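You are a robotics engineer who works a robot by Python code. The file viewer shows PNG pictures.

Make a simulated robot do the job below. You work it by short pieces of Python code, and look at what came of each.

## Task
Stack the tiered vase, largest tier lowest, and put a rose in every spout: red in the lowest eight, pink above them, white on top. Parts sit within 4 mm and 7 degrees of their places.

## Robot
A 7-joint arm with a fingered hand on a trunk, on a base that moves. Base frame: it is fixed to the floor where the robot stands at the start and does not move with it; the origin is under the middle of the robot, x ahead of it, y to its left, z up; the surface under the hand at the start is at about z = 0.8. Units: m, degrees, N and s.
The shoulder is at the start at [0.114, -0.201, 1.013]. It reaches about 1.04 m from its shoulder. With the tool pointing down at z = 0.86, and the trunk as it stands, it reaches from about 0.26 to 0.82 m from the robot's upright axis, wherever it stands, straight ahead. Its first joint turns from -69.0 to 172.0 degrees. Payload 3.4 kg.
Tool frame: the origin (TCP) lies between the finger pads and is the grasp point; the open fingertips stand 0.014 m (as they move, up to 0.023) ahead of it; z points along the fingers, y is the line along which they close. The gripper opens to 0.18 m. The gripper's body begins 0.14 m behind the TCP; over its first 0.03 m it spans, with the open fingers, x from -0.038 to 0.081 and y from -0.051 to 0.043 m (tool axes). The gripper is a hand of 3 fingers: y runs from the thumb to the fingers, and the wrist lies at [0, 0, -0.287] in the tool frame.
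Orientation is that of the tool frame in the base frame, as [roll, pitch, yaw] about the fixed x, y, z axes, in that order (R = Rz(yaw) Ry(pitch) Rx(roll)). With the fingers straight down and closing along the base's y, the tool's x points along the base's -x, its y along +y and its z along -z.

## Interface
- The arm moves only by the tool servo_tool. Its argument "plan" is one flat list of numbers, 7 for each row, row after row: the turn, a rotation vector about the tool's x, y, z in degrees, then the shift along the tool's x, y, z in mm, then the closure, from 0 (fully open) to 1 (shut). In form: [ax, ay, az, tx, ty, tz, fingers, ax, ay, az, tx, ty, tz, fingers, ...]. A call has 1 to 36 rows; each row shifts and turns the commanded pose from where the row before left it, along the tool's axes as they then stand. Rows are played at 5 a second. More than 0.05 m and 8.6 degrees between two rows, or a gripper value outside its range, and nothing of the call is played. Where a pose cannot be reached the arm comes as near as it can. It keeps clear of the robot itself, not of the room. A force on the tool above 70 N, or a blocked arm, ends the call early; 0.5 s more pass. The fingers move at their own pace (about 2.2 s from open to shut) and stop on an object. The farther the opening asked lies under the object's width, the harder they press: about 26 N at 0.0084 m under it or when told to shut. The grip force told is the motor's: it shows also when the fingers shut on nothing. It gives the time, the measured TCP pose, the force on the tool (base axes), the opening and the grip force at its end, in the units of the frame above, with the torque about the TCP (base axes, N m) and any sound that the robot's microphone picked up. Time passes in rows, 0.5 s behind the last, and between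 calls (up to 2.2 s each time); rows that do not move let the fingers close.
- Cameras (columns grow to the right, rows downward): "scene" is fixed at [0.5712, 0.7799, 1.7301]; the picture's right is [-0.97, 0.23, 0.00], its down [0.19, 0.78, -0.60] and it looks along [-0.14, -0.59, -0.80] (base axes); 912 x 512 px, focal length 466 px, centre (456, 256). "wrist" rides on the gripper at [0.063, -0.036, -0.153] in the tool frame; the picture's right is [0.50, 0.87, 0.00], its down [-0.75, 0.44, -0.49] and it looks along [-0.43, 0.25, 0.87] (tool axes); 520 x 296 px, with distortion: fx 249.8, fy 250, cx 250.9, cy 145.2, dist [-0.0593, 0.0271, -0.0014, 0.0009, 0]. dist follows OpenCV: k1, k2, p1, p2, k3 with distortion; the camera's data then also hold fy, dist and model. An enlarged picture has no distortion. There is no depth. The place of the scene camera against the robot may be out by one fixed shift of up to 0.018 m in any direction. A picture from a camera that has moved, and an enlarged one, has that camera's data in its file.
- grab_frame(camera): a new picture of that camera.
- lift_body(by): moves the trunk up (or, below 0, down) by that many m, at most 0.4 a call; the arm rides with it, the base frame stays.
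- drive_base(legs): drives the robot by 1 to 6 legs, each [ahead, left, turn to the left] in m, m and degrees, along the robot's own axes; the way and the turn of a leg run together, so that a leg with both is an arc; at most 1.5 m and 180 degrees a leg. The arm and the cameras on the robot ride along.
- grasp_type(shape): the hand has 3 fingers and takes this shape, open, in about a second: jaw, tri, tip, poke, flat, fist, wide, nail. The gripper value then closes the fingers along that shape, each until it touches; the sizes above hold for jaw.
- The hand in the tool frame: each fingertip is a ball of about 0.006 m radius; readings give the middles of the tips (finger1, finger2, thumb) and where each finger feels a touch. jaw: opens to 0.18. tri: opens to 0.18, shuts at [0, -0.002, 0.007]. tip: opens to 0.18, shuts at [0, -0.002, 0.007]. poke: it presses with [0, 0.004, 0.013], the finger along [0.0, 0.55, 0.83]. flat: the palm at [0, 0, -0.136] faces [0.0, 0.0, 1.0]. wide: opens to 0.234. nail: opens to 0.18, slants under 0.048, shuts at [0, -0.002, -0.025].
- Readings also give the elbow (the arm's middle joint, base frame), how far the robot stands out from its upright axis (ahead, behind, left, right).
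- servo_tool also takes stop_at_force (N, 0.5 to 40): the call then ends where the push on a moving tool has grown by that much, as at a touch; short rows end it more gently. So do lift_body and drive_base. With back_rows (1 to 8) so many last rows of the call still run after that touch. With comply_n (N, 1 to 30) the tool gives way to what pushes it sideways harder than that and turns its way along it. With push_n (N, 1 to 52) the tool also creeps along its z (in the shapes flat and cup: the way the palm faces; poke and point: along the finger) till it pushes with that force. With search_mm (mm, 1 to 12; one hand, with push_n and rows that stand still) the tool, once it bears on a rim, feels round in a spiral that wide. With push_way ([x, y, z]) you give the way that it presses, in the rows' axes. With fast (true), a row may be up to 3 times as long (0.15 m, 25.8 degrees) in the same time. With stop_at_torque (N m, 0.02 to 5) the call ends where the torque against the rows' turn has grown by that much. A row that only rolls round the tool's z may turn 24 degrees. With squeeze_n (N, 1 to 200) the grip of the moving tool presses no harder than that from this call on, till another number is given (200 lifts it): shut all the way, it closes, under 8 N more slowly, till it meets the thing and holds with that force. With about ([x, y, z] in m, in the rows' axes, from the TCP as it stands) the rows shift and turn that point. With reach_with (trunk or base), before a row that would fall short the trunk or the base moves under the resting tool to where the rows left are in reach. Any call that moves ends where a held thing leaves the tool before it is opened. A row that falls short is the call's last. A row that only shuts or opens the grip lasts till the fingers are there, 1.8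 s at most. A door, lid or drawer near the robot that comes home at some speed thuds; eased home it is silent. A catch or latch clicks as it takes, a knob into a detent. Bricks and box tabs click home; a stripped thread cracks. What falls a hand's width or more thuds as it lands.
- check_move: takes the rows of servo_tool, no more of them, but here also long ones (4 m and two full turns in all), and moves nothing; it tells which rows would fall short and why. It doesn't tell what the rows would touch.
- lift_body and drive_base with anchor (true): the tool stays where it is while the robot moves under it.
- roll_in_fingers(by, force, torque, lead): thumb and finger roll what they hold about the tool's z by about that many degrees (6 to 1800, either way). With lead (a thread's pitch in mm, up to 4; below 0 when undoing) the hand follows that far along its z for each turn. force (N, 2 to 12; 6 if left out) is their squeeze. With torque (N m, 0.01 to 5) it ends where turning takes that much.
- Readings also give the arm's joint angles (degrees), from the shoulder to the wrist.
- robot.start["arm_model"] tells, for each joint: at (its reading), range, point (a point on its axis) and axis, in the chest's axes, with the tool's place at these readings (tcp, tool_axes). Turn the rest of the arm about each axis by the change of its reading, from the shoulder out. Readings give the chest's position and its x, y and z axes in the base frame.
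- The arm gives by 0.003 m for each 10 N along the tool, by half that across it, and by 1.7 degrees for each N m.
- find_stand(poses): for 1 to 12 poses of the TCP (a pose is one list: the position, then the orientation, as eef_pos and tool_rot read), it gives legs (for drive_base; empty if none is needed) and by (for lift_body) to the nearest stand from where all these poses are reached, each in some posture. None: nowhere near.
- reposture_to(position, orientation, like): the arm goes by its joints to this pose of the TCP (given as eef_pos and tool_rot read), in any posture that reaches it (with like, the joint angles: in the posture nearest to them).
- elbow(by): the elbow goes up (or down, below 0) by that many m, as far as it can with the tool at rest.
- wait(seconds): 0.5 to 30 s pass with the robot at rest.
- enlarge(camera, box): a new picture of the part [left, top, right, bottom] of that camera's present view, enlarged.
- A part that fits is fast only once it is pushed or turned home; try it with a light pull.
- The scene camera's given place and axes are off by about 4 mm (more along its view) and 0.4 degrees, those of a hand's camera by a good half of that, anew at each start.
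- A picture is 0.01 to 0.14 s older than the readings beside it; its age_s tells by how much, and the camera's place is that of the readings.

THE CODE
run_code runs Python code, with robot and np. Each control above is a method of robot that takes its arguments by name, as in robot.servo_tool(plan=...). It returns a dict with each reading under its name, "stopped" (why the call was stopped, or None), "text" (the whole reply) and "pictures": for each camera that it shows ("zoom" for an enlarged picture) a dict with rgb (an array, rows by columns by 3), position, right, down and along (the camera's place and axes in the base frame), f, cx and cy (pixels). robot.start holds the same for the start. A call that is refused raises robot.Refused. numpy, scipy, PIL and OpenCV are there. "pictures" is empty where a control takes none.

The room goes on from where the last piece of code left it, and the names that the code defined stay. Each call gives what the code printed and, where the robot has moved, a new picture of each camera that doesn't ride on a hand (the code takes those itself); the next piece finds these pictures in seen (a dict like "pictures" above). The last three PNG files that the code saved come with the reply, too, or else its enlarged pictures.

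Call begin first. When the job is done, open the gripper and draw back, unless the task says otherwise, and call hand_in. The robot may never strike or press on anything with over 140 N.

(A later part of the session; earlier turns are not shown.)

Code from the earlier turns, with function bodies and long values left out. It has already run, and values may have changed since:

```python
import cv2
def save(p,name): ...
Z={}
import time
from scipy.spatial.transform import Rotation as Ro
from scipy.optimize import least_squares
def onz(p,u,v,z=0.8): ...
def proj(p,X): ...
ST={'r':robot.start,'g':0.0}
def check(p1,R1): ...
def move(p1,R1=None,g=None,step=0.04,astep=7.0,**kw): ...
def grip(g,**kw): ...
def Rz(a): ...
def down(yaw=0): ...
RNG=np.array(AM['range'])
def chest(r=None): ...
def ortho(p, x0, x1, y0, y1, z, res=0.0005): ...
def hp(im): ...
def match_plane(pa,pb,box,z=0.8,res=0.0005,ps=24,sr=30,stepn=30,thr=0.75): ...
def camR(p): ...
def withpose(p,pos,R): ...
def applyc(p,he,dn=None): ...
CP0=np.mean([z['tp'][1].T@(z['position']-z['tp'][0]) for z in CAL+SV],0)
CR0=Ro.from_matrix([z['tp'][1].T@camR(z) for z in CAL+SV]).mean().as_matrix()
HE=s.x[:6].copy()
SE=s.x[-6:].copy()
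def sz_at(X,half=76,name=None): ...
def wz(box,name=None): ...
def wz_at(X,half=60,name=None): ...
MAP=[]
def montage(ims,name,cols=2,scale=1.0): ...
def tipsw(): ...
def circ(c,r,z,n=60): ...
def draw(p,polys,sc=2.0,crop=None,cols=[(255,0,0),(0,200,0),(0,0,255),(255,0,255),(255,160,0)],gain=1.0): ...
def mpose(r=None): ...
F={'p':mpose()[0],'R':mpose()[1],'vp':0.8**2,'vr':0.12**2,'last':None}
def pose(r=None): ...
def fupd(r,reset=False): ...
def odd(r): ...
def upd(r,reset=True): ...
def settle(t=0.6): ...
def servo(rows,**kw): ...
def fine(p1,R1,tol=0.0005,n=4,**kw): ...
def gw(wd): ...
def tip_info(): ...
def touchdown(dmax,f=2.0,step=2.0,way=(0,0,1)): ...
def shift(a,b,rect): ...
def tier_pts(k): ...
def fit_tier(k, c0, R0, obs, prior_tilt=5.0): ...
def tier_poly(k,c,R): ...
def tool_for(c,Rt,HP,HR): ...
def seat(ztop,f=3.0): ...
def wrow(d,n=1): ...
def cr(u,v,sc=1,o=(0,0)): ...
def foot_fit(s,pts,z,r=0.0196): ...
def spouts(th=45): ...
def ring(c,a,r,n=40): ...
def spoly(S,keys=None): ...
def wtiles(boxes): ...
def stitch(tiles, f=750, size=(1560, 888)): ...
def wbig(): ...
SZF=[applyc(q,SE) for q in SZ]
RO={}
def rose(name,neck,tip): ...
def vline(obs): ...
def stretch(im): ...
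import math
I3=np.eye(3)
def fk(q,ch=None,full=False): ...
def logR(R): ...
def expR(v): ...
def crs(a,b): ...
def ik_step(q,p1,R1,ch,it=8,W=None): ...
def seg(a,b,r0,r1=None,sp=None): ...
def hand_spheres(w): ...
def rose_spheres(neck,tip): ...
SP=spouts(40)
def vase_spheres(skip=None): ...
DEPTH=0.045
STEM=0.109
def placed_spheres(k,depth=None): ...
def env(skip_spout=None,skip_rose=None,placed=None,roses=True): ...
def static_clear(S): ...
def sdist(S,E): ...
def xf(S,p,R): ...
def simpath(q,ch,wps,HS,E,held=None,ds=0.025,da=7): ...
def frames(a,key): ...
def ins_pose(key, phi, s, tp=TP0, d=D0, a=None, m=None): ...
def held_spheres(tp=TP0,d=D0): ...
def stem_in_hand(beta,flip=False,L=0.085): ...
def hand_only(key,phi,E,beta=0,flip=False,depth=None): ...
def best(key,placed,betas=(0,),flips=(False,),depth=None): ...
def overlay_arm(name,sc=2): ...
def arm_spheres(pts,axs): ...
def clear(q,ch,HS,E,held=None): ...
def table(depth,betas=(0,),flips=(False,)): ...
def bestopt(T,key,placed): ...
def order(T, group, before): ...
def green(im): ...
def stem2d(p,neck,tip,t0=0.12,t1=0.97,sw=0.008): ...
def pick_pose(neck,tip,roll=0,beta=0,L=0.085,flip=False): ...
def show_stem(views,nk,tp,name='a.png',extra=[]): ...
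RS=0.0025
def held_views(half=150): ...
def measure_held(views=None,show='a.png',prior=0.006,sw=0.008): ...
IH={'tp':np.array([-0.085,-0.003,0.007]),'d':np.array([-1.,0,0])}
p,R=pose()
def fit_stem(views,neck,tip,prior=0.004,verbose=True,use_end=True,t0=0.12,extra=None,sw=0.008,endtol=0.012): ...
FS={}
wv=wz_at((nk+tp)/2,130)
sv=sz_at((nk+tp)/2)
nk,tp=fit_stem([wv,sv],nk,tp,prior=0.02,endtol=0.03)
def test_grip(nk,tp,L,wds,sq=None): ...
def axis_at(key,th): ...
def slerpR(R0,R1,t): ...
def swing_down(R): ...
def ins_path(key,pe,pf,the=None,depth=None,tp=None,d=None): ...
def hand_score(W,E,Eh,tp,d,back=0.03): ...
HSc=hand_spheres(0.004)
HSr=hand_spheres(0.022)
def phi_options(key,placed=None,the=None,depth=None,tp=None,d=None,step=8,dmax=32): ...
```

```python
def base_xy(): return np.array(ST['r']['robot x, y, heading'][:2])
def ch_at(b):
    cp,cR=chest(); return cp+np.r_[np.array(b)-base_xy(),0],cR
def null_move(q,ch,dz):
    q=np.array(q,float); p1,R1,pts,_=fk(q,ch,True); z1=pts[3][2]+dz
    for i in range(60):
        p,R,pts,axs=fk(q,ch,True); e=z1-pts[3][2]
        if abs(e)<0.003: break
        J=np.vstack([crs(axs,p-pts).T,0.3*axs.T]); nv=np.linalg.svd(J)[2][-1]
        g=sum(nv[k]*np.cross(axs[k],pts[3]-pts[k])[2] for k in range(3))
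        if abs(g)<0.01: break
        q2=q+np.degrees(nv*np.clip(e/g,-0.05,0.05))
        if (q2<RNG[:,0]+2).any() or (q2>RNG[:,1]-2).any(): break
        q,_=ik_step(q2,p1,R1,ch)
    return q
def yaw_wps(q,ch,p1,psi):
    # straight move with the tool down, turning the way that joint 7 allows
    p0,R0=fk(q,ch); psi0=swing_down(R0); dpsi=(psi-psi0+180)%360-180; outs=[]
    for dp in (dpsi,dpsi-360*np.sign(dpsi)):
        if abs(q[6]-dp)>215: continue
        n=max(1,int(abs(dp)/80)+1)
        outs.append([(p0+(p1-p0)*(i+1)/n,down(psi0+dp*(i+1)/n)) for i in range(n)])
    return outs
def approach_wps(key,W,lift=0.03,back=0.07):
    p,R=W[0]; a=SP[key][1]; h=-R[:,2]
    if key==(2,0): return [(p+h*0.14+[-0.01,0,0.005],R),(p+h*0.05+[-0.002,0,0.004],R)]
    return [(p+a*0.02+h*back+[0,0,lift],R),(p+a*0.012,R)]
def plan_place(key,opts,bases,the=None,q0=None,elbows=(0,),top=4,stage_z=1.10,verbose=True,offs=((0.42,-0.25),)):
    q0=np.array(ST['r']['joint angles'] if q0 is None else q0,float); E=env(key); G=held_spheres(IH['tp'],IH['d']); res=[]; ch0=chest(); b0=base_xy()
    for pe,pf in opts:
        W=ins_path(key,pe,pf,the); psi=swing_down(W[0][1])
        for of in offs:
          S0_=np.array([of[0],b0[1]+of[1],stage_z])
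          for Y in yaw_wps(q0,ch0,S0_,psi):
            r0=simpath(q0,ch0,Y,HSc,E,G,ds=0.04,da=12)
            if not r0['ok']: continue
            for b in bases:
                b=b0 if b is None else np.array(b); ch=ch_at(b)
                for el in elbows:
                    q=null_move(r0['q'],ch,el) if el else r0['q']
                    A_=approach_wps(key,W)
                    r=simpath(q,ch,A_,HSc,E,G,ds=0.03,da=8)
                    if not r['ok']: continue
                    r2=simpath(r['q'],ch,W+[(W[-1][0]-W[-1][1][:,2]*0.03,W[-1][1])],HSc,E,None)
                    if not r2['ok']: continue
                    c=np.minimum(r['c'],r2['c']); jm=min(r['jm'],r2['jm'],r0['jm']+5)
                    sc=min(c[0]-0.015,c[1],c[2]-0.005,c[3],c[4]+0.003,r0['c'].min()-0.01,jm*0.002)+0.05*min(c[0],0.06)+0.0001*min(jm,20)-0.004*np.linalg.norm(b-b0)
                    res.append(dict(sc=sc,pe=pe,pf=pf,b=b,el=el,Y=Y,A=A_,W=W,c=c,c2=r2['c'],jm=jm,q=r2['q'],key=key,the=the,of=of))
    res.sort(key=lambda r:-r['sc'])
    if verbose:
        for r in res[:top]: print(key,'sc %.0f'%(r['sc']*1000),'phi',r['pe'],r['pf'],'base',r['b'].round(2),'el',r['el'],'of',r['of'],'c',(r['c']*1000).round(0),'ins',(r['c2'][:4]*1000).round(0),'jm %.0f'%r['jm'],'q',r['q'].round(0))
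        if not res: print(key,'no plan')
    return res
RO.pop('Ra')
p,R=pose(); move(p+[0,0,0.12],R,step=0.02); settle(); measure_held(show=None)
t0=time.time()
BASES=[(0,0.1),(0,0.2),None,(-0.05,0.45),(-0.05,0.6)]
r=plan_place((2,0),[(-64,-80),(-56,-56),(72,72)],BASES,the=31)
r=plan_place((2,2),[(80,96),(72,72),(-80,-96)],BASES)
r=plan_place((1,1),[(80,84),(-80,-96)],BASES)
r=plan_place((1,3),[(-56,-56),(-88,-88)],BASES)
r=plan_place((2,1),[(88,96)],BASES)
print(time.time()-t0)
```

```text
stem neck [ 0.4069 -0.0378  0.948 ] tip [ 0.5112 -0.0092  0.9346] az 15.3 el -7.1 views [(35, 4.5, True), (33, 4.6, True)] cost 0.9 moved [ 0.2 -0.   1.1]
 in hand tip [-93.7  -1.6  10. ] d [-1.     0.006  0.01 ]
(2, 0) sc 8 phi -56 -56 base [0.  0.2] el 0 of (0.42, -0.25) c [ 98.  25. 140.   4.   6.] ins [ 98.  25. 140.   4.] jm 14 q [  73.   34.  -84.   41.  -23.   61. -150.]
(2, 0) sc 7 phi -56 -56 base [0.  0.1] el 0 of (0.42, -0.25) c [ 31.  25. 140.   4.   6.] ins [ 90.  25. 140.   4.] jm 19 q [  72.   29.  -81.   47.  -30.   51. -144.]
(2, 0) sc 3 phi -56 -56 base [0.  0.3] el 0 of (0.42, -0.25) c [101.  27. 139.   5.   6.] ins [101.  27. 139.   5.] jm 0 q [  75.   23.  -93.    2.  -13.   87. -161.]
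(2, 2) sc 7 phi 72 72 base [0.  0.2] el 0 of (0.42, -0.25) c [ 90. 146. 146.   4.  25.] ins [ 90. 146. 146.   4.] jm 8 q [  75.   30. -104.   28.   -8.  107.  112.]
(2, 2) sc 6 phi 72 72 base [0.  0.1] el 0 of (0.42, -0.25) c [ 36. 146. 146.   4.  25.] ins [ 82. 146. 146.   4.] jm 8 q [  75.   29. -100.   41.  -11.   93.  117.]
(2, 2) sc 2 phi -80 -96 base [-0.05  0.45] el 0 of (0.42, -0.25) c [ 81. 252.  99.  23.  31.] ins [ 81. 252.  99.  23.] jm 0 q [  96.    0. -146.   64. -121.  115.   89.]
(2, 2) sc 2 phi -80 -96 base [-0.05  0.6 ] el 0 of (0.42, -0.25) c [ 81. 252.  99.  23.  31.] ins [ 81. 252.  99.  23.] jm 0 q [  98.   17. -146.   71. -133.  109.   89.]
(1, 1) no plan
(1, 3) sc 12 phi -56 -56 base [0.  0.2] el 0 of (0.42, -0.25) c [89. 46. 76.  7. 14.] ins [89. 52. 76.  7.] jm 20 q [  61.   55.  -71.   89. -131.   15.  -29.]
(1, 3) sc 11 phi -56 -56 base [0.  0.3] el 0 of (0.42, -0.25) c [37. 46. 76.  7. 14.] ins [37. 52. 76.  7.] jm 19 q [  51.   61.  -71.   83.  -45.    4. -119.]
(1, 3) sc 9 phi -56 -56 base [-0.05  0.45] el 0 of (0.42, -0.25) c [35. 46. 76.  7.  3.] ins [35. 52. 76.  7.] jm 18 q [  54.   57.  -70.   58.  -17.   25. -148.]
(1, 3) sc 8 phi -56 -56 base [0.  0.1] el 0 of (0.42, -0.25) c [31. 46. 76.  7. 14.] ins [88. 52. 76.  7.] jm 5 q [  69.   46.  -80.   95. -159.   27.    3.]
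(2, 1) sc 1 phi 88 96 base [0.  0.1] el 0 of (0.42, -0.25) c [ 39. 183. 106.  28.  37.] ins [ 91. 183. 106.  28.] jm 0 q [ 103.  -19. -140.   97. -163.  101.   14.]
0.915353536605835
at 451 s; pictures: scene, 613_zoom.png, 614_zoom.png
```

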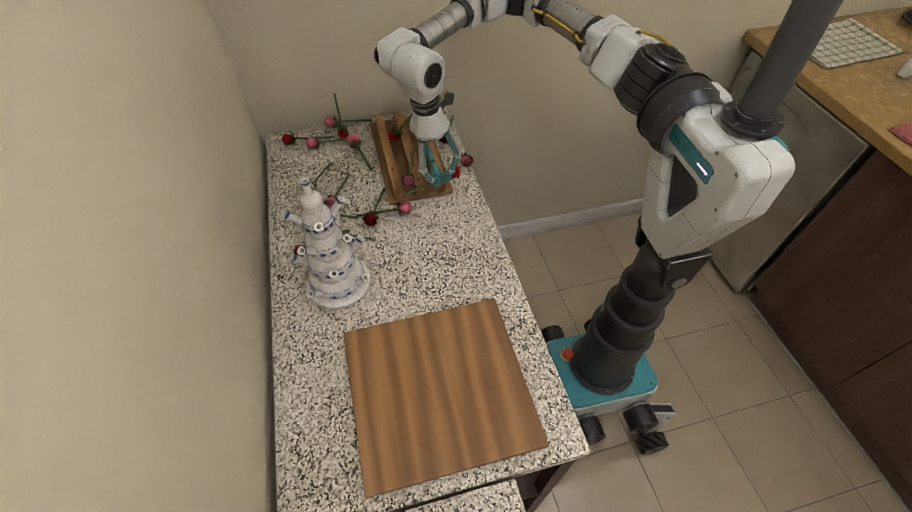

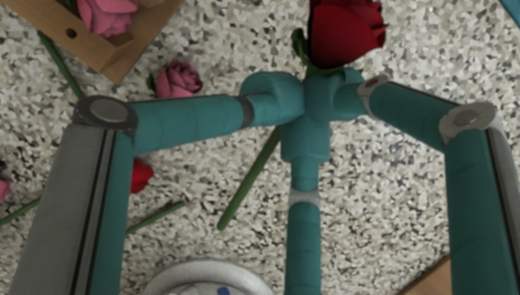

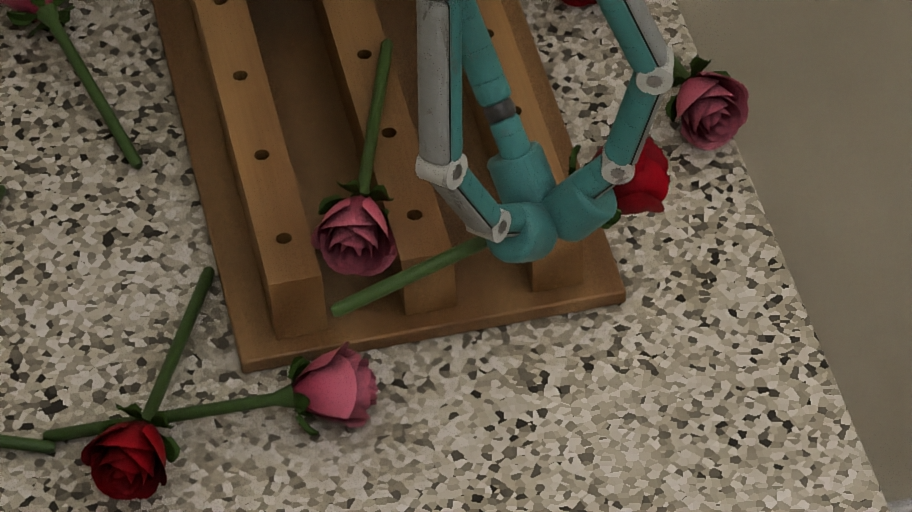

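```python
def auto_plan(key,the=None,nopt=10,bases=BASES,elbows=(0,0.08,-0.08),offs=((0.42,-0.25),(0.42,-0.05)),q0=None,top=2,minhand=0.002,verbose=True):
    o=phi_options(key,the=the,dmax=16); opts=[]
    for sg in (-1,1):
        oo=[x for x in o if x[2]*sg>=0 and x[0]>minhand and abs(x[1])<=104 and abs(x[2])<=104]
        seen_={}
        for x in oo:
            if seen_.get(x[2],0)<2: opts.append((x[1],x[2])); seen_[x[2]]=seen_.get(x[2],0)+1
            if sum(seen_.values())>=nopt: break
    return plan_place(key,opts,bases,the=the,elbows=elbows,offs=offs,q0=q0,top=top,verbose=verbose)
ROsave=dict(RO); t0=time.time()
for n_ in ('Rf','Rg'): RO.pop(n_)
ORDER=[(2,0),(1,3),(2,3),(1,2),(2,2),(2,1),(1,1),(1,0),(3,3),(3,2),(3,1),(3,0),(4,2),(4,1),(4,3),(4,0),(5,0)]
PLACED={}
for key in ORDER:
    auto_plan(key,the=31 if key==(2,0) else None); PLACED[key]=1
PLACED={}; RO=ROsave; print(time.time()-t0)
```

```text
(2, 0) sc 9 phi -56 -56 base [0.  0.2] el 0 of (0.42, -0.05) c [ 99.  25. 140.   4.   6.] ins [ 99.  25. 140.   4.] jm 17 q [  69.   32.  -72.   38.  -35.   64. -147.]
(2, 0) sc 8 phi -56 -56 base [0.  0.1] el 0 of (0.42, -0.05) c [ 71.  25. 140.   4.   6.] ins [ 78.  25. 140.   4.] jm 23 q [  68.   27.  -69.   45.  -42.   54. -140.]
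(1, 3) sc 12 phi -56 -56 base [0.  0.2] el 0 of (0.42, -0.05) c [87. 46. 76.  7.  8.] ins [87. 52. 76.  7.] jm 23 q [  60.   55.  -70.   89. -131.   15.  -30.]
(1, 3) sc 12 phi -56 -56 base [0.  0.2] el 0.08 of (0.42, -0.05) c [101.  46.  76.   7.   8.] ins [101.  52.  76.   7.] jm 25 q [  67.   56.  -80.   90. -139.   14.  -17.]
(2, 3) sc 27 phi -96 -96 base [-0.05  0.45] el 0 of (0.42, -0.05) c [ 49. 156.  84.  23.  40.] ins [ 49. 157.  84.  23.] jm 19 q [  71.   71. -104.   74. -104.  -40.  -36.]
(2, 3) sc 27 phi -96 -96 base [-0.05  0.45] el 0.08 of (0.42, -0.05) c [ 47. 156.  84.  23.  40.] ins [ 47. 157.  84.  23.] jm 16 q [  81.   70. -120.   73.  -98.  -44.  -37.]
(1, 2) sc 11 phi -56 -56 base [0.  0.3] el 0 of (0.42, -0.05) c [ 96. 230.  76.   7.  14.] ins [ 96. 230.  76.   7.] jm 5 q [ 103.   10. -133.   87. -120.  104.   88.]
(1, 2) sc 11 phi -56 -56 base [-0.05  0.45] el 0 of (0.42, -0.05) c [ 98. 230.  76.   7.  14.] ins [ 98. 230.  76.   7.] jm 12 q [ 102.   27. -132.   85. -134.   95.   77.]
(2, 2) sc 14 phi 72 88 base [0.  0.2] el 0 of (0.42, -0.25) c [ 47. 179. 114.  11.  25.] ins [ 47. 187. 114.  11.] jm 9 q [ 67.  43. -96.  50.  -1.  90. 111.]
(2, 2) sc 14 phi 72 88 base [0.  0.2] el 0.08 of (0.42, -0.25) c [ 46. 179. 114.  11.  25.] ins [ 46. 187. 114.  11.] jm 9 q [  78.   42. -121.   54.   15.   89.  102.]
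(2, 1) sc 3 phi 88 104 base [0.  0.1] el 0.08 of (0.42, -0.05) c [ 56. 182.  79.  31.  29.] ins [ 56. 182.  79.  31.] jm 1 q [  98.  -22. -140.   88. -162.  107.   12.]
(2, 1) sc 3 phi 72 72 base [0.  0.3] el 0 of (0.42, -0.25) c [ 72. 181. 140.   4.  18.] ins [ 72. 181. 140.   4.] jm 0 q [  22.   46.  -28.  121. -164.   38.  -93.]
(1, 1) sc 8 phi 96 80 base [0.  0.2] el -0.08 of (0.42, -0.25) c [ 31. 254.  72.   6.  34.] ins [ 31. 254.  72.   6.] jm 11 q [  70.   59.  -97.   98. -153.  -23.  -87.]
(1, 1) sc 4 phi 96 96 base [0.  0.2] el 0 of (0.42, -0.25) c [ 18. 256.  45.  28.  34.] ins [ 18. 256.  45.  31.] jm 2 q [  25.   53.  -50.  103. -161.  -16.  -97.]
(1, 0) sc 12 phi 88 88 base [-0.05  0.45] el 0 of (0.42, -0.05) c [48. 70. 55. 14. 24.] ins [48. 75. 55. 19.] jm 5 q [  91.    6. -136.   70. -158.   91.    3.]
(1, 0) sc 9 phi 104 88 base [-0.05  0.45] el 0 of (0.42, -0.25) c [31. 68. 55.  8. 11.] ins [31. 73. 55. 19.] jm 6 q [  92.    5. -138.   69. -156.   90.    5.]
(3, 3) sc 8 phi -48 -48 base [0.  0.3] el 0.08 of (0.42, -0.05) c [133.  62. 211.   3.   7.] ins [133.  68. 211.   3.] jm 25 q [ 108.   65. -113.   98. -118.   20.  -20.]
(3, 3) sc 7 phi -48 -48 base [0.  0.3] el 0 of (0.42, -0.05) c [134.  62. 211.   2.   7.] ins [134.  68. 211.   2.] jm 22 q [  89.   67.  -90.   97. -116.   26.  -30.]
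(3, 2) sc 6 phi -64 -48 base [-0.05  0.45] el 0 of (0.42, -0.05) c [135. 205. 211.   3.  17.] ins [135. 205. 211.   3.] jm 9 q [ 112.   28. -124.   80. -124.  102.   61.]
(3, 2) sc 6 phi -64 -48 base [0.  0.3] el 0 of (0.42, -0.05) c [135. 205. 211.   3.  17.] ins [135. 205. 211.   3.] jm 2 q [ 114.   12. -125.   82. -111.  109.   73.]
(3, 1) sc 9 phi 88 88 base [0.  0.1] el -0.08 of (0.42, -0.05) c [ 48. 240. 168.   7.  27.] ins [ 66. 240. 168.   7.] jm 8 q [  63.   54.  -79.  107. -116.   -6. -124.]
(3, 1) sc 9 phi 88 88 base [0.  0.1] el 0 of (0.42, -0.05) c [ 31. 240. 168.   7.  27.] ins [ 69. 240. 168.   7.] jm 16 q [  59.   54.  -71.  112. -147.    1.  -94.]
(3, 0) sc 11 phi 88 88 base [0.  0.3] el 0 of (0.42, -0.05) c [120.  83. 183.   6.  29.] ins [120.  88. 183.   6.] jm 12 q [ 108.   -5. -134.   83. -140.  102.    2.]
(3, 0) sc 10 phi 72 88 base [0.  0.3] el 0 of (0.42, -0.05) c [105.  84. 183.   6.   7.] ins [105.  89. 183.   6.] jm 8 q [ 103.   -0. -126.   84. -149.  107.   -4.]
(4, 2) sc 8 phi 80 96 base [0.  0.2] el 0 of (0.42, -0.25) c [ 97. 192. 211.   5.  22.] ins [ 97. 193. 211.   5.] jm 5 q [ 78.  52. -99.  68.   8.  78. 116.]
(4, 2) sc 8 phi 80 96 base [0.  0.2] el 0.08 of (0.42, -0.25) c [ 97. 192. 211.   5.  22.] ins [ 97. 193. 211.   5.] jm 5 q [ 78.  52. -99.  68.   8.  78. 116.]
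(4, 1) sc 8 phi 96 96 base [0.  0.1] el 0.08 of (0.42, -0.05) c [135. 181. 235.   5.  20.] ins [135. 181. 235.   5.] jm 6 q [ 125.  -17. -136.  108. -151.   94.   17.]
(4, 1) sc 8 phi 96 96 base [0.  0.1] el 0.08 of (0.42, -0.25) c [ 55. 181. 235.   5.  16.] ins [135. 181. 235.   5.] jm 8 q [ 124.  -15. -134.  109. -153.   95.   15.]
(4, 3) sc 23 phi -16 -16 base [0.  0.3] el 0.08 of (0.42, -0.05) c [100. 135. 286.  19.  18.] ins [100. 136. 286.  19.] jm 10 q [ 129.   14. -135.   76.  -95.   87.   34.]
(4, 3) sc 23 phi -32 -16 base [-0.05  0.45] el 0 of (0.42, -0.05) c [100. 140. 285.  19.  27.] ins [100. 140. 286.  19.] jm 14 q [ 115.   34. -111.   69. -121.   92.   16.]
(4, 0) sc 15 phi -16 -16 base [0.  0.3] el 0.08 of (0.42, -0.05) c [100.  38. 286.  19.   7.] ins [100.  46. 286.  19.] jm 25 q [ 111.   55. -107.   85.  -79.   38.  -77.]
(4, 0) sc 15 phi -24 -8 base [0.  0.3] el 0.08 of (0.42, -0.05) c [ 91.  38. 286.  13.   7.] ins [ 91.  46. 287.  13.] jm 24 q [ 120.   50. -116.   89.  -92.   39.  -58.]
(5, 0) sc 32 phi -48 -48 base [0.  0.2] el 0 of (0.42, -0.05) c [104. 167. 296.  29.  25.] ins [109. 167. 296.  29.] jm 15 q [  48.   61.  -50.  104.  -41.   15. -157.]
(5, 0) sc 30 phi -40 -40 base [0.  0.2] el 0.08 of (0.42, -0.25) c [ 95. 168. 268.  25.  44.] ins [117. 168. 299.  25.] jm 19 q [  61.   66.  -66.  109.  -59.    0. -134.]
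111.72305822372437
at 451 s; pictures: none, as the robot has not moved
```

```python
def qnow(): return np.array(ST['r']['joint angles'],float)
def go(wps,E=None,held=None,HS=None,step=0.03,astep=6,lim=(0.02,0.004,0.0,0.001,0.001),g=None,verbose=False,**kw):
    E=env() if E is None else E; HS=HSc if HS is None else HS
    for p1,R1 in wps:
        p0,R0=pose(); q,_=ik_step(qnow(),p0,R0,chest())
        r=simpath(q,chest(),[(p1,R1)],HS,E,held); c=check(p1,R1)['text']
        if not r['ok'] or (r['c']<np.array(lim)).any() or not c.startswith('every row is in reach'):
            print('REFUSED',p1,r['ok'],(r['c']*1000).round(0),r['q'].round(0),c.split('\nfingertips')[0]); raise RuntimeError('path')
        rr=move(p1,R1,g=g,step=step,astep=astep,**kw)
        dq=qnow()-r['q']
        if verbose or np.abs(dq).max()>8: print('  q',qnow(),'pred',r['q'].round(0),'c',(r['c']*1000).round(0))
        if rr['stopped'] or 'leant' in rr['text']: raise RuntimeError('stopped')
def drive_to(b):
    x,y,h=ST['r']['robot x, y, heading']; d=np.array(b)-[x,y]
    if np.linalg.norm(d)<0.02: return
    legs=[]; Rm=Rz(-h)[:2,:2]
    if d[0]<-0.02: legs=[[*(Rm@[d[0],0]),0],[*(Rm@[0,d[1]]),-h]]
    elif d[0]>0.02: legs=[[*(Rm@[0,d[1]]),0],[*(Rm@[d[0],0]),-h]]
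    else: legs=[[*(Rm@d),-h]]
    legs=[[float(v) for v in l] for l in legs if np.hypot(l[0],l[1])>0.005]
    r=upd(robot.drive_base(legs=legs)); upd(robot.wait(seconds=1.0)); print(' base',ST['r']['robot x, y, heading'],r['stopped'])
def heldS(): return held_spheres(IH['tp'],IH['d'])
PL=plan_place((2,0),[(-56,-56),(-56,-72),(-60,-64)],[(0,0.2)],the=31,offs=((0.42,-0.05),(0.42,-0.2)))[0]
go(PL['Y'],held=heldS(),verbose=True); drive_to(PL['b']); tip_info(); measure_held()
```

```text
(2, 0) sc 9 phi -56 -56 base [0.  0.2] el 0 of (0.42, -0.05) c [ 99.  25. 140.   4.   6.] ins [ 99.  25. 140.   4.] jm 17 q [  69.   32.  -72.   38.  -35.   64. -147.]
(2, 0) sc 8 phi -56 -56 base [0.  0.2] el 0 of (0.42, -0.2) c [ 98.  25. 140.   4.   6.] ins [ 98.  25. 140.   4.] jm 15 q [  72.   33.  -81.   40.  -26.   61. -150.]
(2, 0) sc 3 phi -60 -64 base [0.  0.2] el 0 of (0.42, -0.2) c [ 81.  21. 133.   4.  11.] ins [ 81.  21. 133.   4.] jm 0 q [  81.   19. -147.   17.   43.   81. -166.]
  q [ 116.4   62.9 -105.1  115.8  -78.2   90.5   57.2] pred [ 113.   63. -105.  115.  -81.   89.   57.] c [217. 394. 139. 136. 123.]
  q [114.3  48.5 -97.  113.3 -73.4  93.3   1.6] pred [115.  49. -98. 113. -73.  93.   1.] c [226. 354. 198. 158. 171.]
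  q [110.7  34.2 -86.6 107.  -72.3  98.3 -56.7] pred [112.  34. -88. 106. -71.  98. -58.] c [240. 353. 241. 189. 173.]
 base [0.0012, 0.2131, 0.4] None
 tips [[3.7, 4.2, 5.3], [-3.7, 3.6, 4.8], [0.4, -3.3, 3.4]] touch [None, None, [-0.0009, -0.0032, 0.009]] w 0.0094 gf 17.0
stem neck [0.4218 0.1947 1.0936] tip [0.3431 0.1202 1.0818] az -136.6 el -6.2 views [(40, 5.4, True), (16, 5.3, False)] cost 5.6 moved [ -5.6  -8.5 -11.3]
 in hand tip [-103.4    0.8   21.4] d [-0.993  0.026  0.118]
at 463 s; pictures: scene, a.png
```

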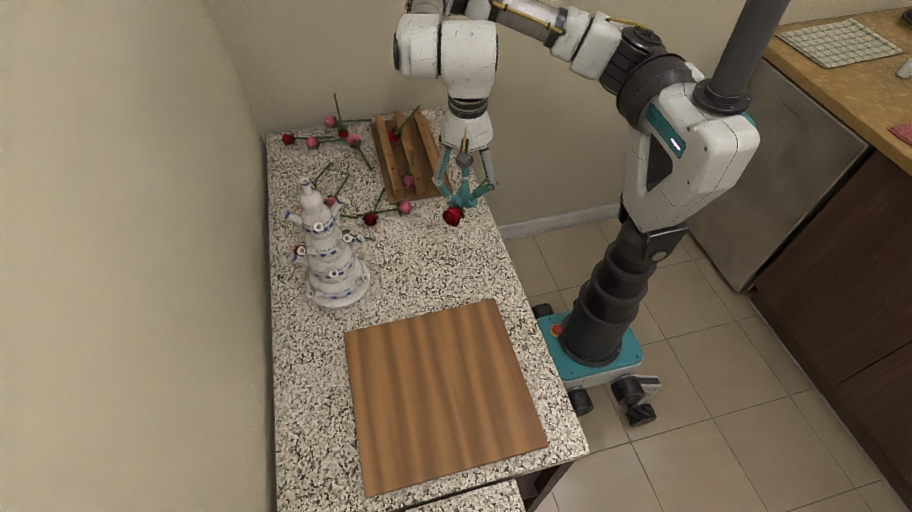

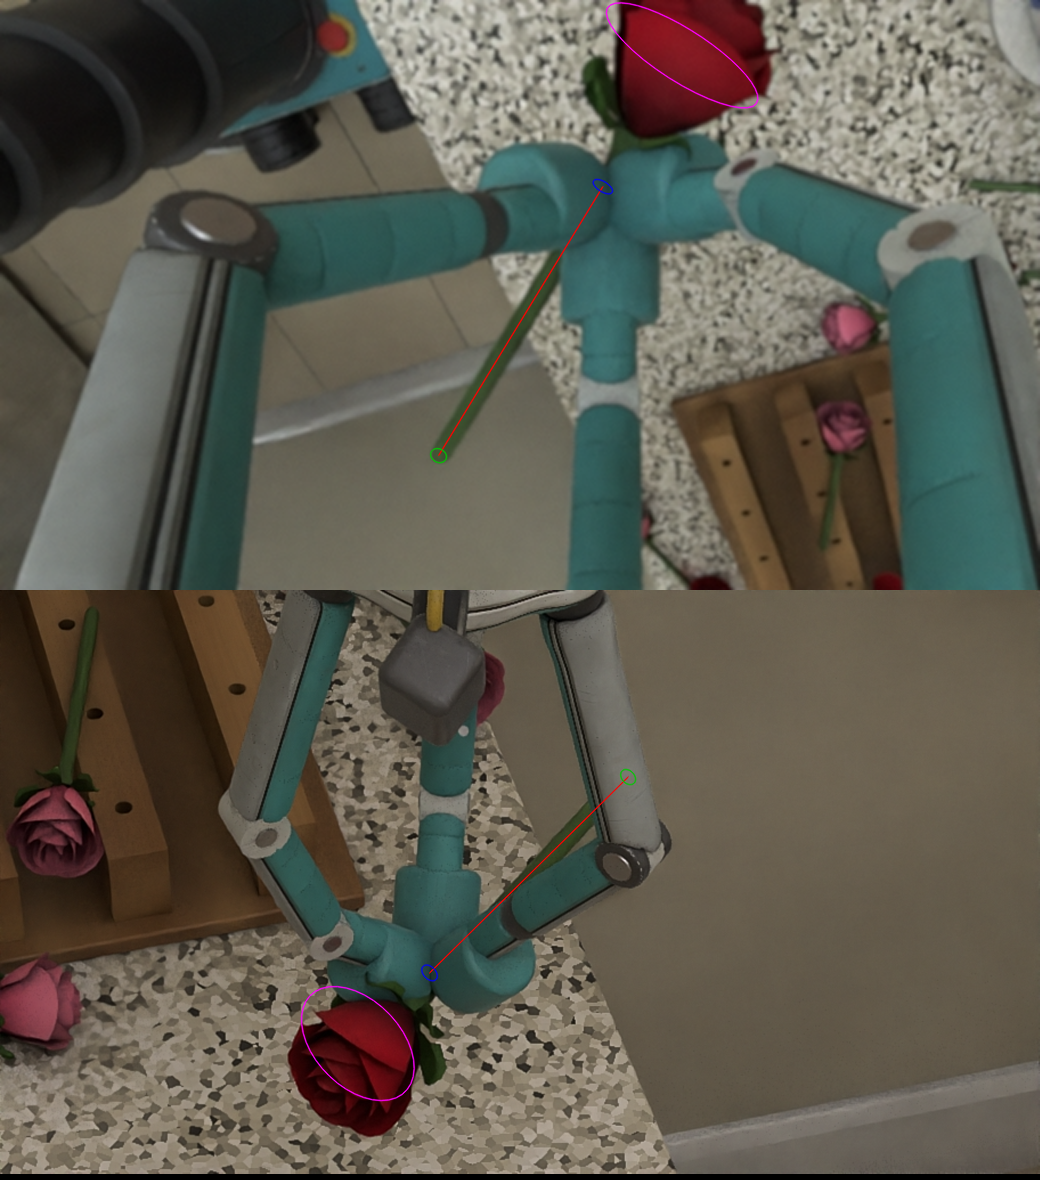

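```python
IH.update(tp=np.array([-0.0937,-0.0016,0.0103]),d=np.array([-1,0.006,0.012])); IH['d']/=np.linalg.norm(IH['d'])
def map_offset(w,box=(0.28,0.86,-0.5,0.24),verbose=True,sr=24):
    D=[]
    for t in MAP+SZF:
        m=match_plane(w,t,box,z=0.8005,sr=sr,ps=20,stepn=40,thr=0.7,res=0.0007)
        D+=[np.r_[x[2][:2],(x[3]-x[2])[:2]] for x in m]
    D=np.array(D)
    if verbose: print('map offset mm',len(D),(np.median(D[:,2:],0)*1000).round(1) if len(D) else None,(D[:,2:].std(0)*1000).round(1) if len(D) else None)
    return D
w=wz([290,0,480,108]); D=map_offset(w); save(w,'a.png')
sv=sz_at(pose()[0]); p,R=pose(); tp_=p+R@IH['tp']
save(draw(sv,[np.array([tp_-R@IH['d']*STEM,tp_])]+[ring(x,sv['along'],0.006) for x in tipsw()]+[[p+R@CP0]],1.5),'b.png')
```

```text
map offset mm 61 [-0.9  3.2] [0.6 0.8]
at 463 s; pictures: a.png, b.png
```

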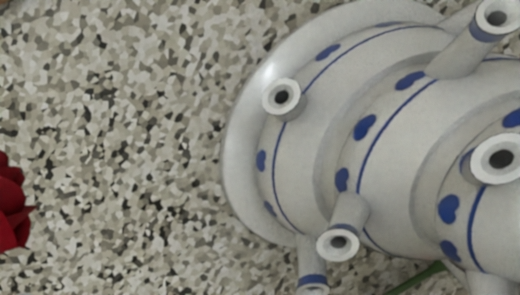

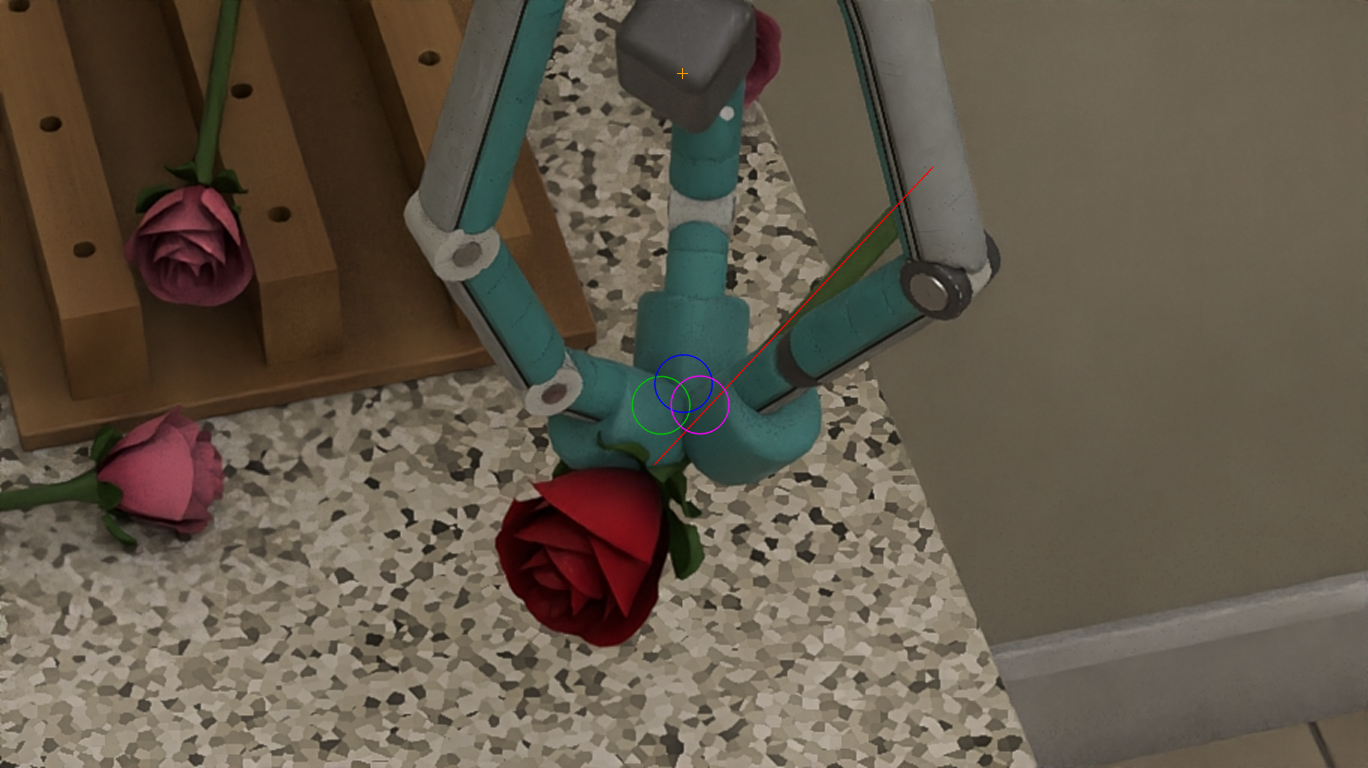

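```python
OFF={'t':np.zeros(3),'R':np.eye(3)}
def mpose(r=None):
    r=r or ST['r']
    return OFF['R']@np.array(r['eef_pos'],float)+OFF['t'], OFF['R']@Ro.from_euler('xyz',r['tool_rot'],degrees=True).as_matrix()
def chest(r=None):
    r=r or ST['r']
    return OFF['R']@np.array(r['chest position'])+OFF['t'],OFF['R']@Ro.from_matrix(np.array(r['chest axes']).T).as_matrix()
def base_xy(): return (OFF['R']@np.r_[ST['r']['robot x, y, heading'][:2],0]+OFF['t'])[:2]
def fixw(z):
    p,R=z['tp']; pos=0.4*(OFF['R']@np.array(z['position'])+OFF['t'])+0.6*(p+R@CP0)
    Rm=Ro.from_matrix([OFF['R']@camR(z),R@CR0]).mean().as_matrix()
    return applyc(withpose(z,pos,Rm),HE)
def shift_off(dt,dR=I3,c=np.zeros(3)):
    OFF['t']=dR@(OFF['t']-c)+c+dt; OFF['R']=dR@OFF['R']; F['p']=dR@(F['p']-c)+c+dt; F['R']=dR@F['R']
def mosaic(tiles,box=(0.27,0.89,-0.53,0.62),res=0.0007):
    acc=None
    for t in tiles:
        im,m,X,Y=ortho(t,*box,0.8005,res)
        if acc is None: acc=np.zeros_like(im); mk=np.zeros(m.shape,bool)
        acc[m]=im[m]; mk|=m
    return dict(im=acc,m=mk,X=X,Y=Y,box=box,res=res,hp=hp(acc))
MO=mosaic(MAP+SZF)
def map_matches(w,ps=20,sr=26,stepn=36,thr=0.7):
    A_,ma,X,Y=ortho(w,*MO['box'],0.8005,MO['res']); f=A_.astype(int); ma=ma&((f.max(2)-f.min(2))<45)
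    ma&=((np.dstack([X,Y,np.full(X.shape,0.8)])-w['position'])@w['along']>0.05)
    a=hp(A_); b=MO['hp']; out=[]
    for i in range(ps+sr,a.shape[0]-ps-sr,stepn):
        for j in range(ps+sr,a.shape[1]-ps-sr,stepn):
            if not ma[i,j] or ma[i-ps:i+ps+1,j-ps:j+ps+1].mean()<0.99 or not MO['m'][i,j]: continue
            t=a[i-ps:i+ps+1,j-ps:j+ps+1]
            if t.std()<6: continue
            c=cv2.matchTemplate(b[i-ps-sr:i+ps+sr+1,j-ps-sr:j+ps+sr+1],t,cv2.TM_CCOEFF_NORMED); k=np.unravel_index(c.argmax(),c.shape)
            if c[k]<thr or min(k)==0 or max(k)==2*sr: continue
            di=k[0]-sr+0.5*(c[k[0]-1,k[1]]-c[k[0]+1,k[1]])/(c[k[0]-1,k[1]]-2*c[k]+c[k[0]+1,k[1]])
            dj=k[1]-sr+0.5*(c[k[0],k[1]-1]-c[k[0],k[1]+1])/(c[k[0],k[1]-1]-2*c[k]+c[k[0],k[1]+1])
            Pa=np.array([X[i,j],Y[i,j],0.8005]); out.append((proj(w,Pa)[0],Pa+[dj*MO['res'],-di*MO['res'],0]))
    return out
def locate(tiles=None,verbose=True):
    tiles=tiles or [wz([u0,v0,u0+230,v0+131]) for v0 in (0,120) for u0 in (0,145,290)]
    ms=[(t,map_matches(t)) for t in tiles]; ms=[(t,np.array([a for a,b in m]),np.array([b for a,b in m])) for t,m in ms if m]
    N=sum(len(m[1]) for m in ms)
    if N<12: print(' locate: too few',N); return None
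    p=pose()[0]
    def f(x):
        dR=expR(x[3:]); o=[]
        for t,uv,P in ms: o.append((proj(withpose(t,dR@(t['position']-p)+p+x[:3],dR@camR(t)),P)-uv).ravel()/0.6)
        return np.concatenate(o+[x[2:3]/0.001,x[3:5]/np.radians(0.12),x[5:]/np.radians(0.5)])
    s=least_squares(f,np.zeros(6),x_scale=1e-3,loss='soft_l1')
    if verbose: print(' locate n',N,'d mm',(s.x[:3]*1000).round(1),'deg',np.degrees(s.x[3:]).round(2),'rms %.2f'%np.sqrt(np.median(s.fun**2)))
    return s.x
def relocate(n=2):
    X=[]
    for i in range(n):
        if i: servo(wrow([0,0,6 if i%2 else -6])); settle(0.5)
        x=locate()
        if x is not None: X.append(x)
    if X:
        x=np.mean(X,0); shift_off(np.r_[x[:2],0],expR([0,0,x[5]]),pose()[0])
        print(' OFF at vase',((OFF['R']@[0.7,0.1,0]+OFF['t']-[0.7,0.1,0])*1000).round(1),'yaw %.2f'%np.degrees(logR(OFF['R'])[2]))
save(np.rot90(MO['im']),'a.png')
relocate(3)
```

```text
locate n 252 d mm [-0.7  3.1  0.6] deg [-0.02  0.05  0.05] rms 0.10
 locate n 284 d mm [ -0.7 -18.4  -0.2] deg [ 0.76  0.03 -0.17] rms 0.11
 locate n 267 d mm [-0.3  8.6  1.3] deg [-0.44 -0.1   0.03] rms 0.11
 OFF at vase [-0.6 -2.4  0. ] yaw -0.03
at 466 s; pictures: scene, a.png
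```

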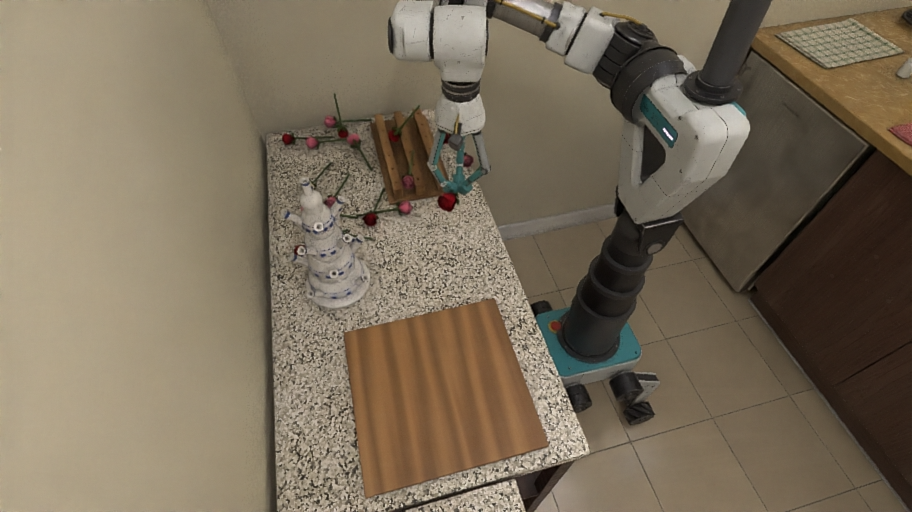

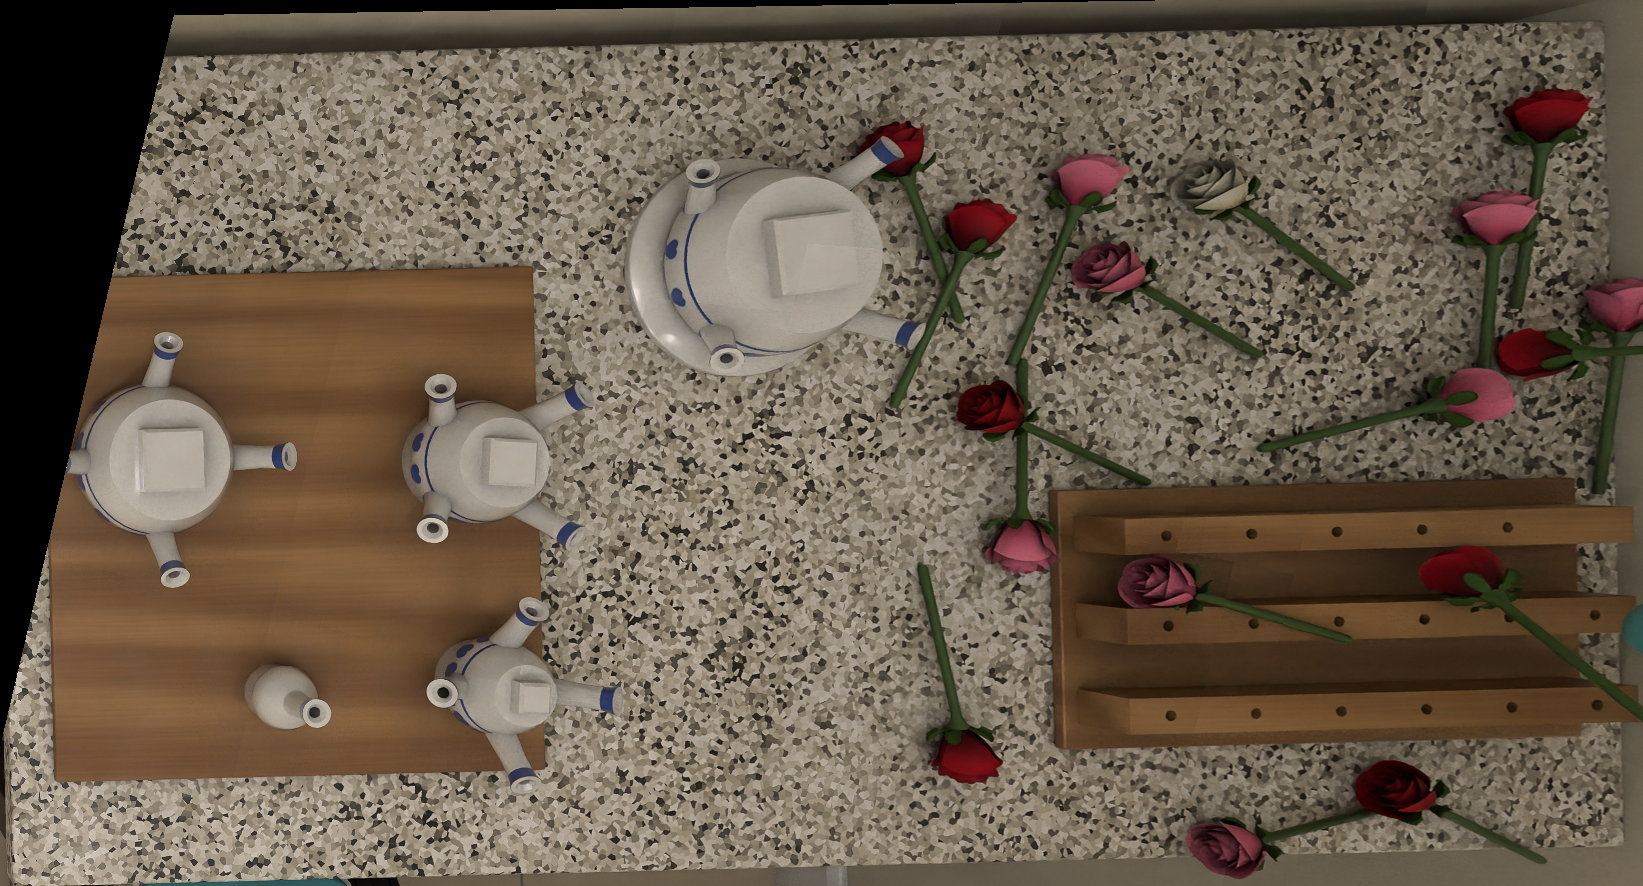

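```python
OFF.update(t=np.zeros(3),R=np.eye(3))
for i in range(14):
    r=upd(robot.wait(seconds=0.5)); print(r['clock'],r['eef_pos'],r['chest position'],r['robot x, y, heading'],r['joint angles'])
```

```text
466.4 [0.4195, 0.1836, 1.1016] [0.0201, 0.2219, 1.2254] [0.002, 0.2098, 0.3] [110.6, 33.3, -86.5, 106.8, -72.3, 98.4, -56.4]
466.9 [0.4215, 0.1553, 1.101] [0.0201, 0.1847, 1.2248] [0.0037, 0.2034, 0.4] [110.7, 32.2, -86.7, 106.1, -72.2, 98.4, -55.7]
467.4 [0.4198, 0.1636, 1.1009] [0.0197, 0.2039, 1.2248] [0.0037, 0.2039, 0.4] [110.5, 34.3, -86.4, 107.2, -72.3, 98.4, -56.8]
467.9 [0.4189, 0.1785, 1.1019] [0.0207, 0.2085, 1.2252] [0.0048, 0.2054, 0.5] [110.7, 32.2, -86.7, 106.2, -72.2, 98.5, -55.8]
468.4 [0.4203, 0.1502, 1.101] [0.0201, 0.1876, 1.2251] [0.0025, 0.2023, 0.1] [110.5, 33.6, -86.5, 106.8, -72.3, 98.4, -56.4]
468.9 [0.4192, 0.1754, 1.1031] [0.0192, 0.2138, 1.2249] [0.0007, 0.2095, 0.1] [110.6, 33.7, -86.5, 106.9, -72.3, 98.4, -56.5]
469.4 [0.4198, 0.1622, 1.1012] [0.0204, 0.1934, 1.2252] [0.0019, 0.2032, 0.5] [110.7, 32.4, -86.6, 106.2, -72.2, 98.4, -55.8]
469.9 [0.4201, 0.1597, 1.1009] [0.0201, 0.1992, 1.2266] [0.002, 0.2017, 0.3] [110.5, 33.8, -86.5, 106.9, -72.3, 98.4, -56.5]
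470.5 [0.42, 0.1724, 1.1015] [0.0208, 0.2067, 1.2253] [0.0019, 0.207, 0.6] [110.7, 32.8, -86.6, 106.5, -72.3, 98.4, -56.1]
471.0 [0.4206, 0.1577, 1.1006] [0.0198, 0.1933, 1.2246] [0.0, 0.2011, 0.3] [110.6, 33.3, -86.5, 106.6, -72.3, 98.4, -56.3]
471.5 [0.4204, 0.1681, 1.1019] [0.0203, 0.2055, 1.2258] [0.0063, 0.2028, 0.5] [110.6, 33.6, -86.5, 106.8, -72.3, 98.4, -56.4]
472.0 [0.4208, 0.165, 1.101] [0.0196, 0.199, 1.2236] [0.0062, 0.2023, 0.5] [110.6, 32.9, -86.6, 106.5, -72.3, 98.4, -56.1]
472.5 [0.421, 0.1641, 1.1013] [0.0194, 0.2002, 1.2248] [0.003, 0.2032, 0.4] [110.6, 33.6, -86.5, 106.8, -72.3, 98.4, -56.4]
473.0 [0.4206, 0.1672, 1.1015] [0.0205, 0.2028, 1.2257] [0.0011, 0.2075, 0.2] [110.6, 33.1, -86.6, 106.6, -72.3, 98.4, -56.2]
at 473 s; pictures: scene
```

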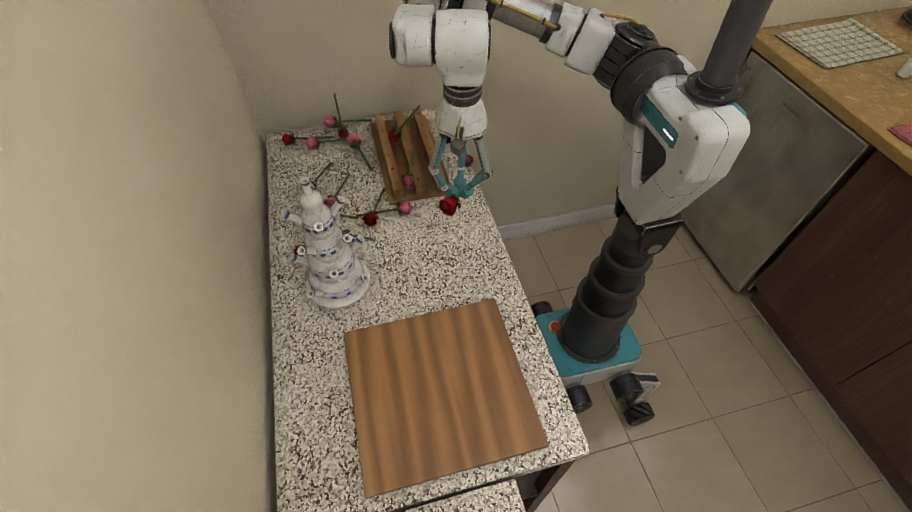

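```python
def calm(tmax=14,verbose=False):
    last=ST['r']['eef_pos']; t=0; same=0
    while t<tmax:
        r=robot.wait(seconds=0.6); t+=0.6; ST['r']=r; odd(r)
        same=same+1 if r['eef_pos']==last else 0; last=r['eef_pos']
        if same>=2: break
    if t>1.3: F['vp']+=0.5
    F['last']=None if t>1.3 else F['last']; fupd(r)
    if verbose or t>=tmax: print(' calm after',round(t,1))
    return r
def rows_smooth(p0,R0,p1,R1,g,step,astep):
    rv=logR(R0.T@R1); dist=np.linalg.norm(p1-p0); ang=np.degrees(np.linalg.norm(rv))
    n=max(1,int(np.ceil(dist/step-1e-9)),int(np.ceil(ang/astep-1e-9)))
    wts=np.convolve(np.ones(n),np.ones(6 if (dist>0.006 or ang>2) else 2)); wts/=wts.sum()
    rows=[];R=R0.copy()
    for w_ in wts:
        rows.append(list(np.degrees(rv*w_))+list(R.T@((p1-p0)*w_)*1000)+[g]); R=R@expR(rv*w_)
    return rows
def move(p1,R1=None,g=None,step=0.04,astep=7.0,**kw):
    p0,R0=pose(); p1=np.array(p1,float)
    if R1 is None: R1=R0
    if g is None: g=ST['g']
    step=min(max(step,np.linalg.norm(p1-p0)/30.9),0.048); astep=min(max(astep,np.degrees(np.linalg.norm(logR(R0.T@R1)))/30.9),8.4)
    return servo(rows_smooth(p0,R0,p1,R1,g,step,astep),**kw)
def relocate(n=3):
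    X=[]
    for i in range(n):
        if i: move(pose()[0]+[0,0,0.008 if i%2 else -0.008])
        calm(); x=locate()
        if x is not None: X.append(x)
    if X:
        x=np.mean(X,0); shift_off(np.r_[x[:2],0],expR([0,0,x[5]]),pose()[0])
        print(' OFF at vase',((OFF['R']@[0.7,0.1,0]+OFF['t']-[0.7,0.1,0])*1000).round(1),'yaw %.2f'%np.degrees(logR(OFF['R'])[2]))
calm(verbose=True); relocate(3); print(ST['r']['clock'])
```

```text
calm after 4.2
 locate n 269 d mm [-0.8  0.3  0.8] deg [ 0.15 -0.   -0.03] rms 0.11
 locate n 266 d mm [-0.3 -1.3  1. ] deg [ 0.12 -0.04 -0.01] rms 0.11
 locate n 266 d mm [-0.7 -0.6  0.3] deg [ 0.13 -0.01 -0.04] rms 0.10
 OFF at vase [-0.6 -0.7  0. ] yaw -0.03
487.0
at 487 s; pictures: scene, 702_zoom.png, 703_zoom.png, 704_zoom.png
```

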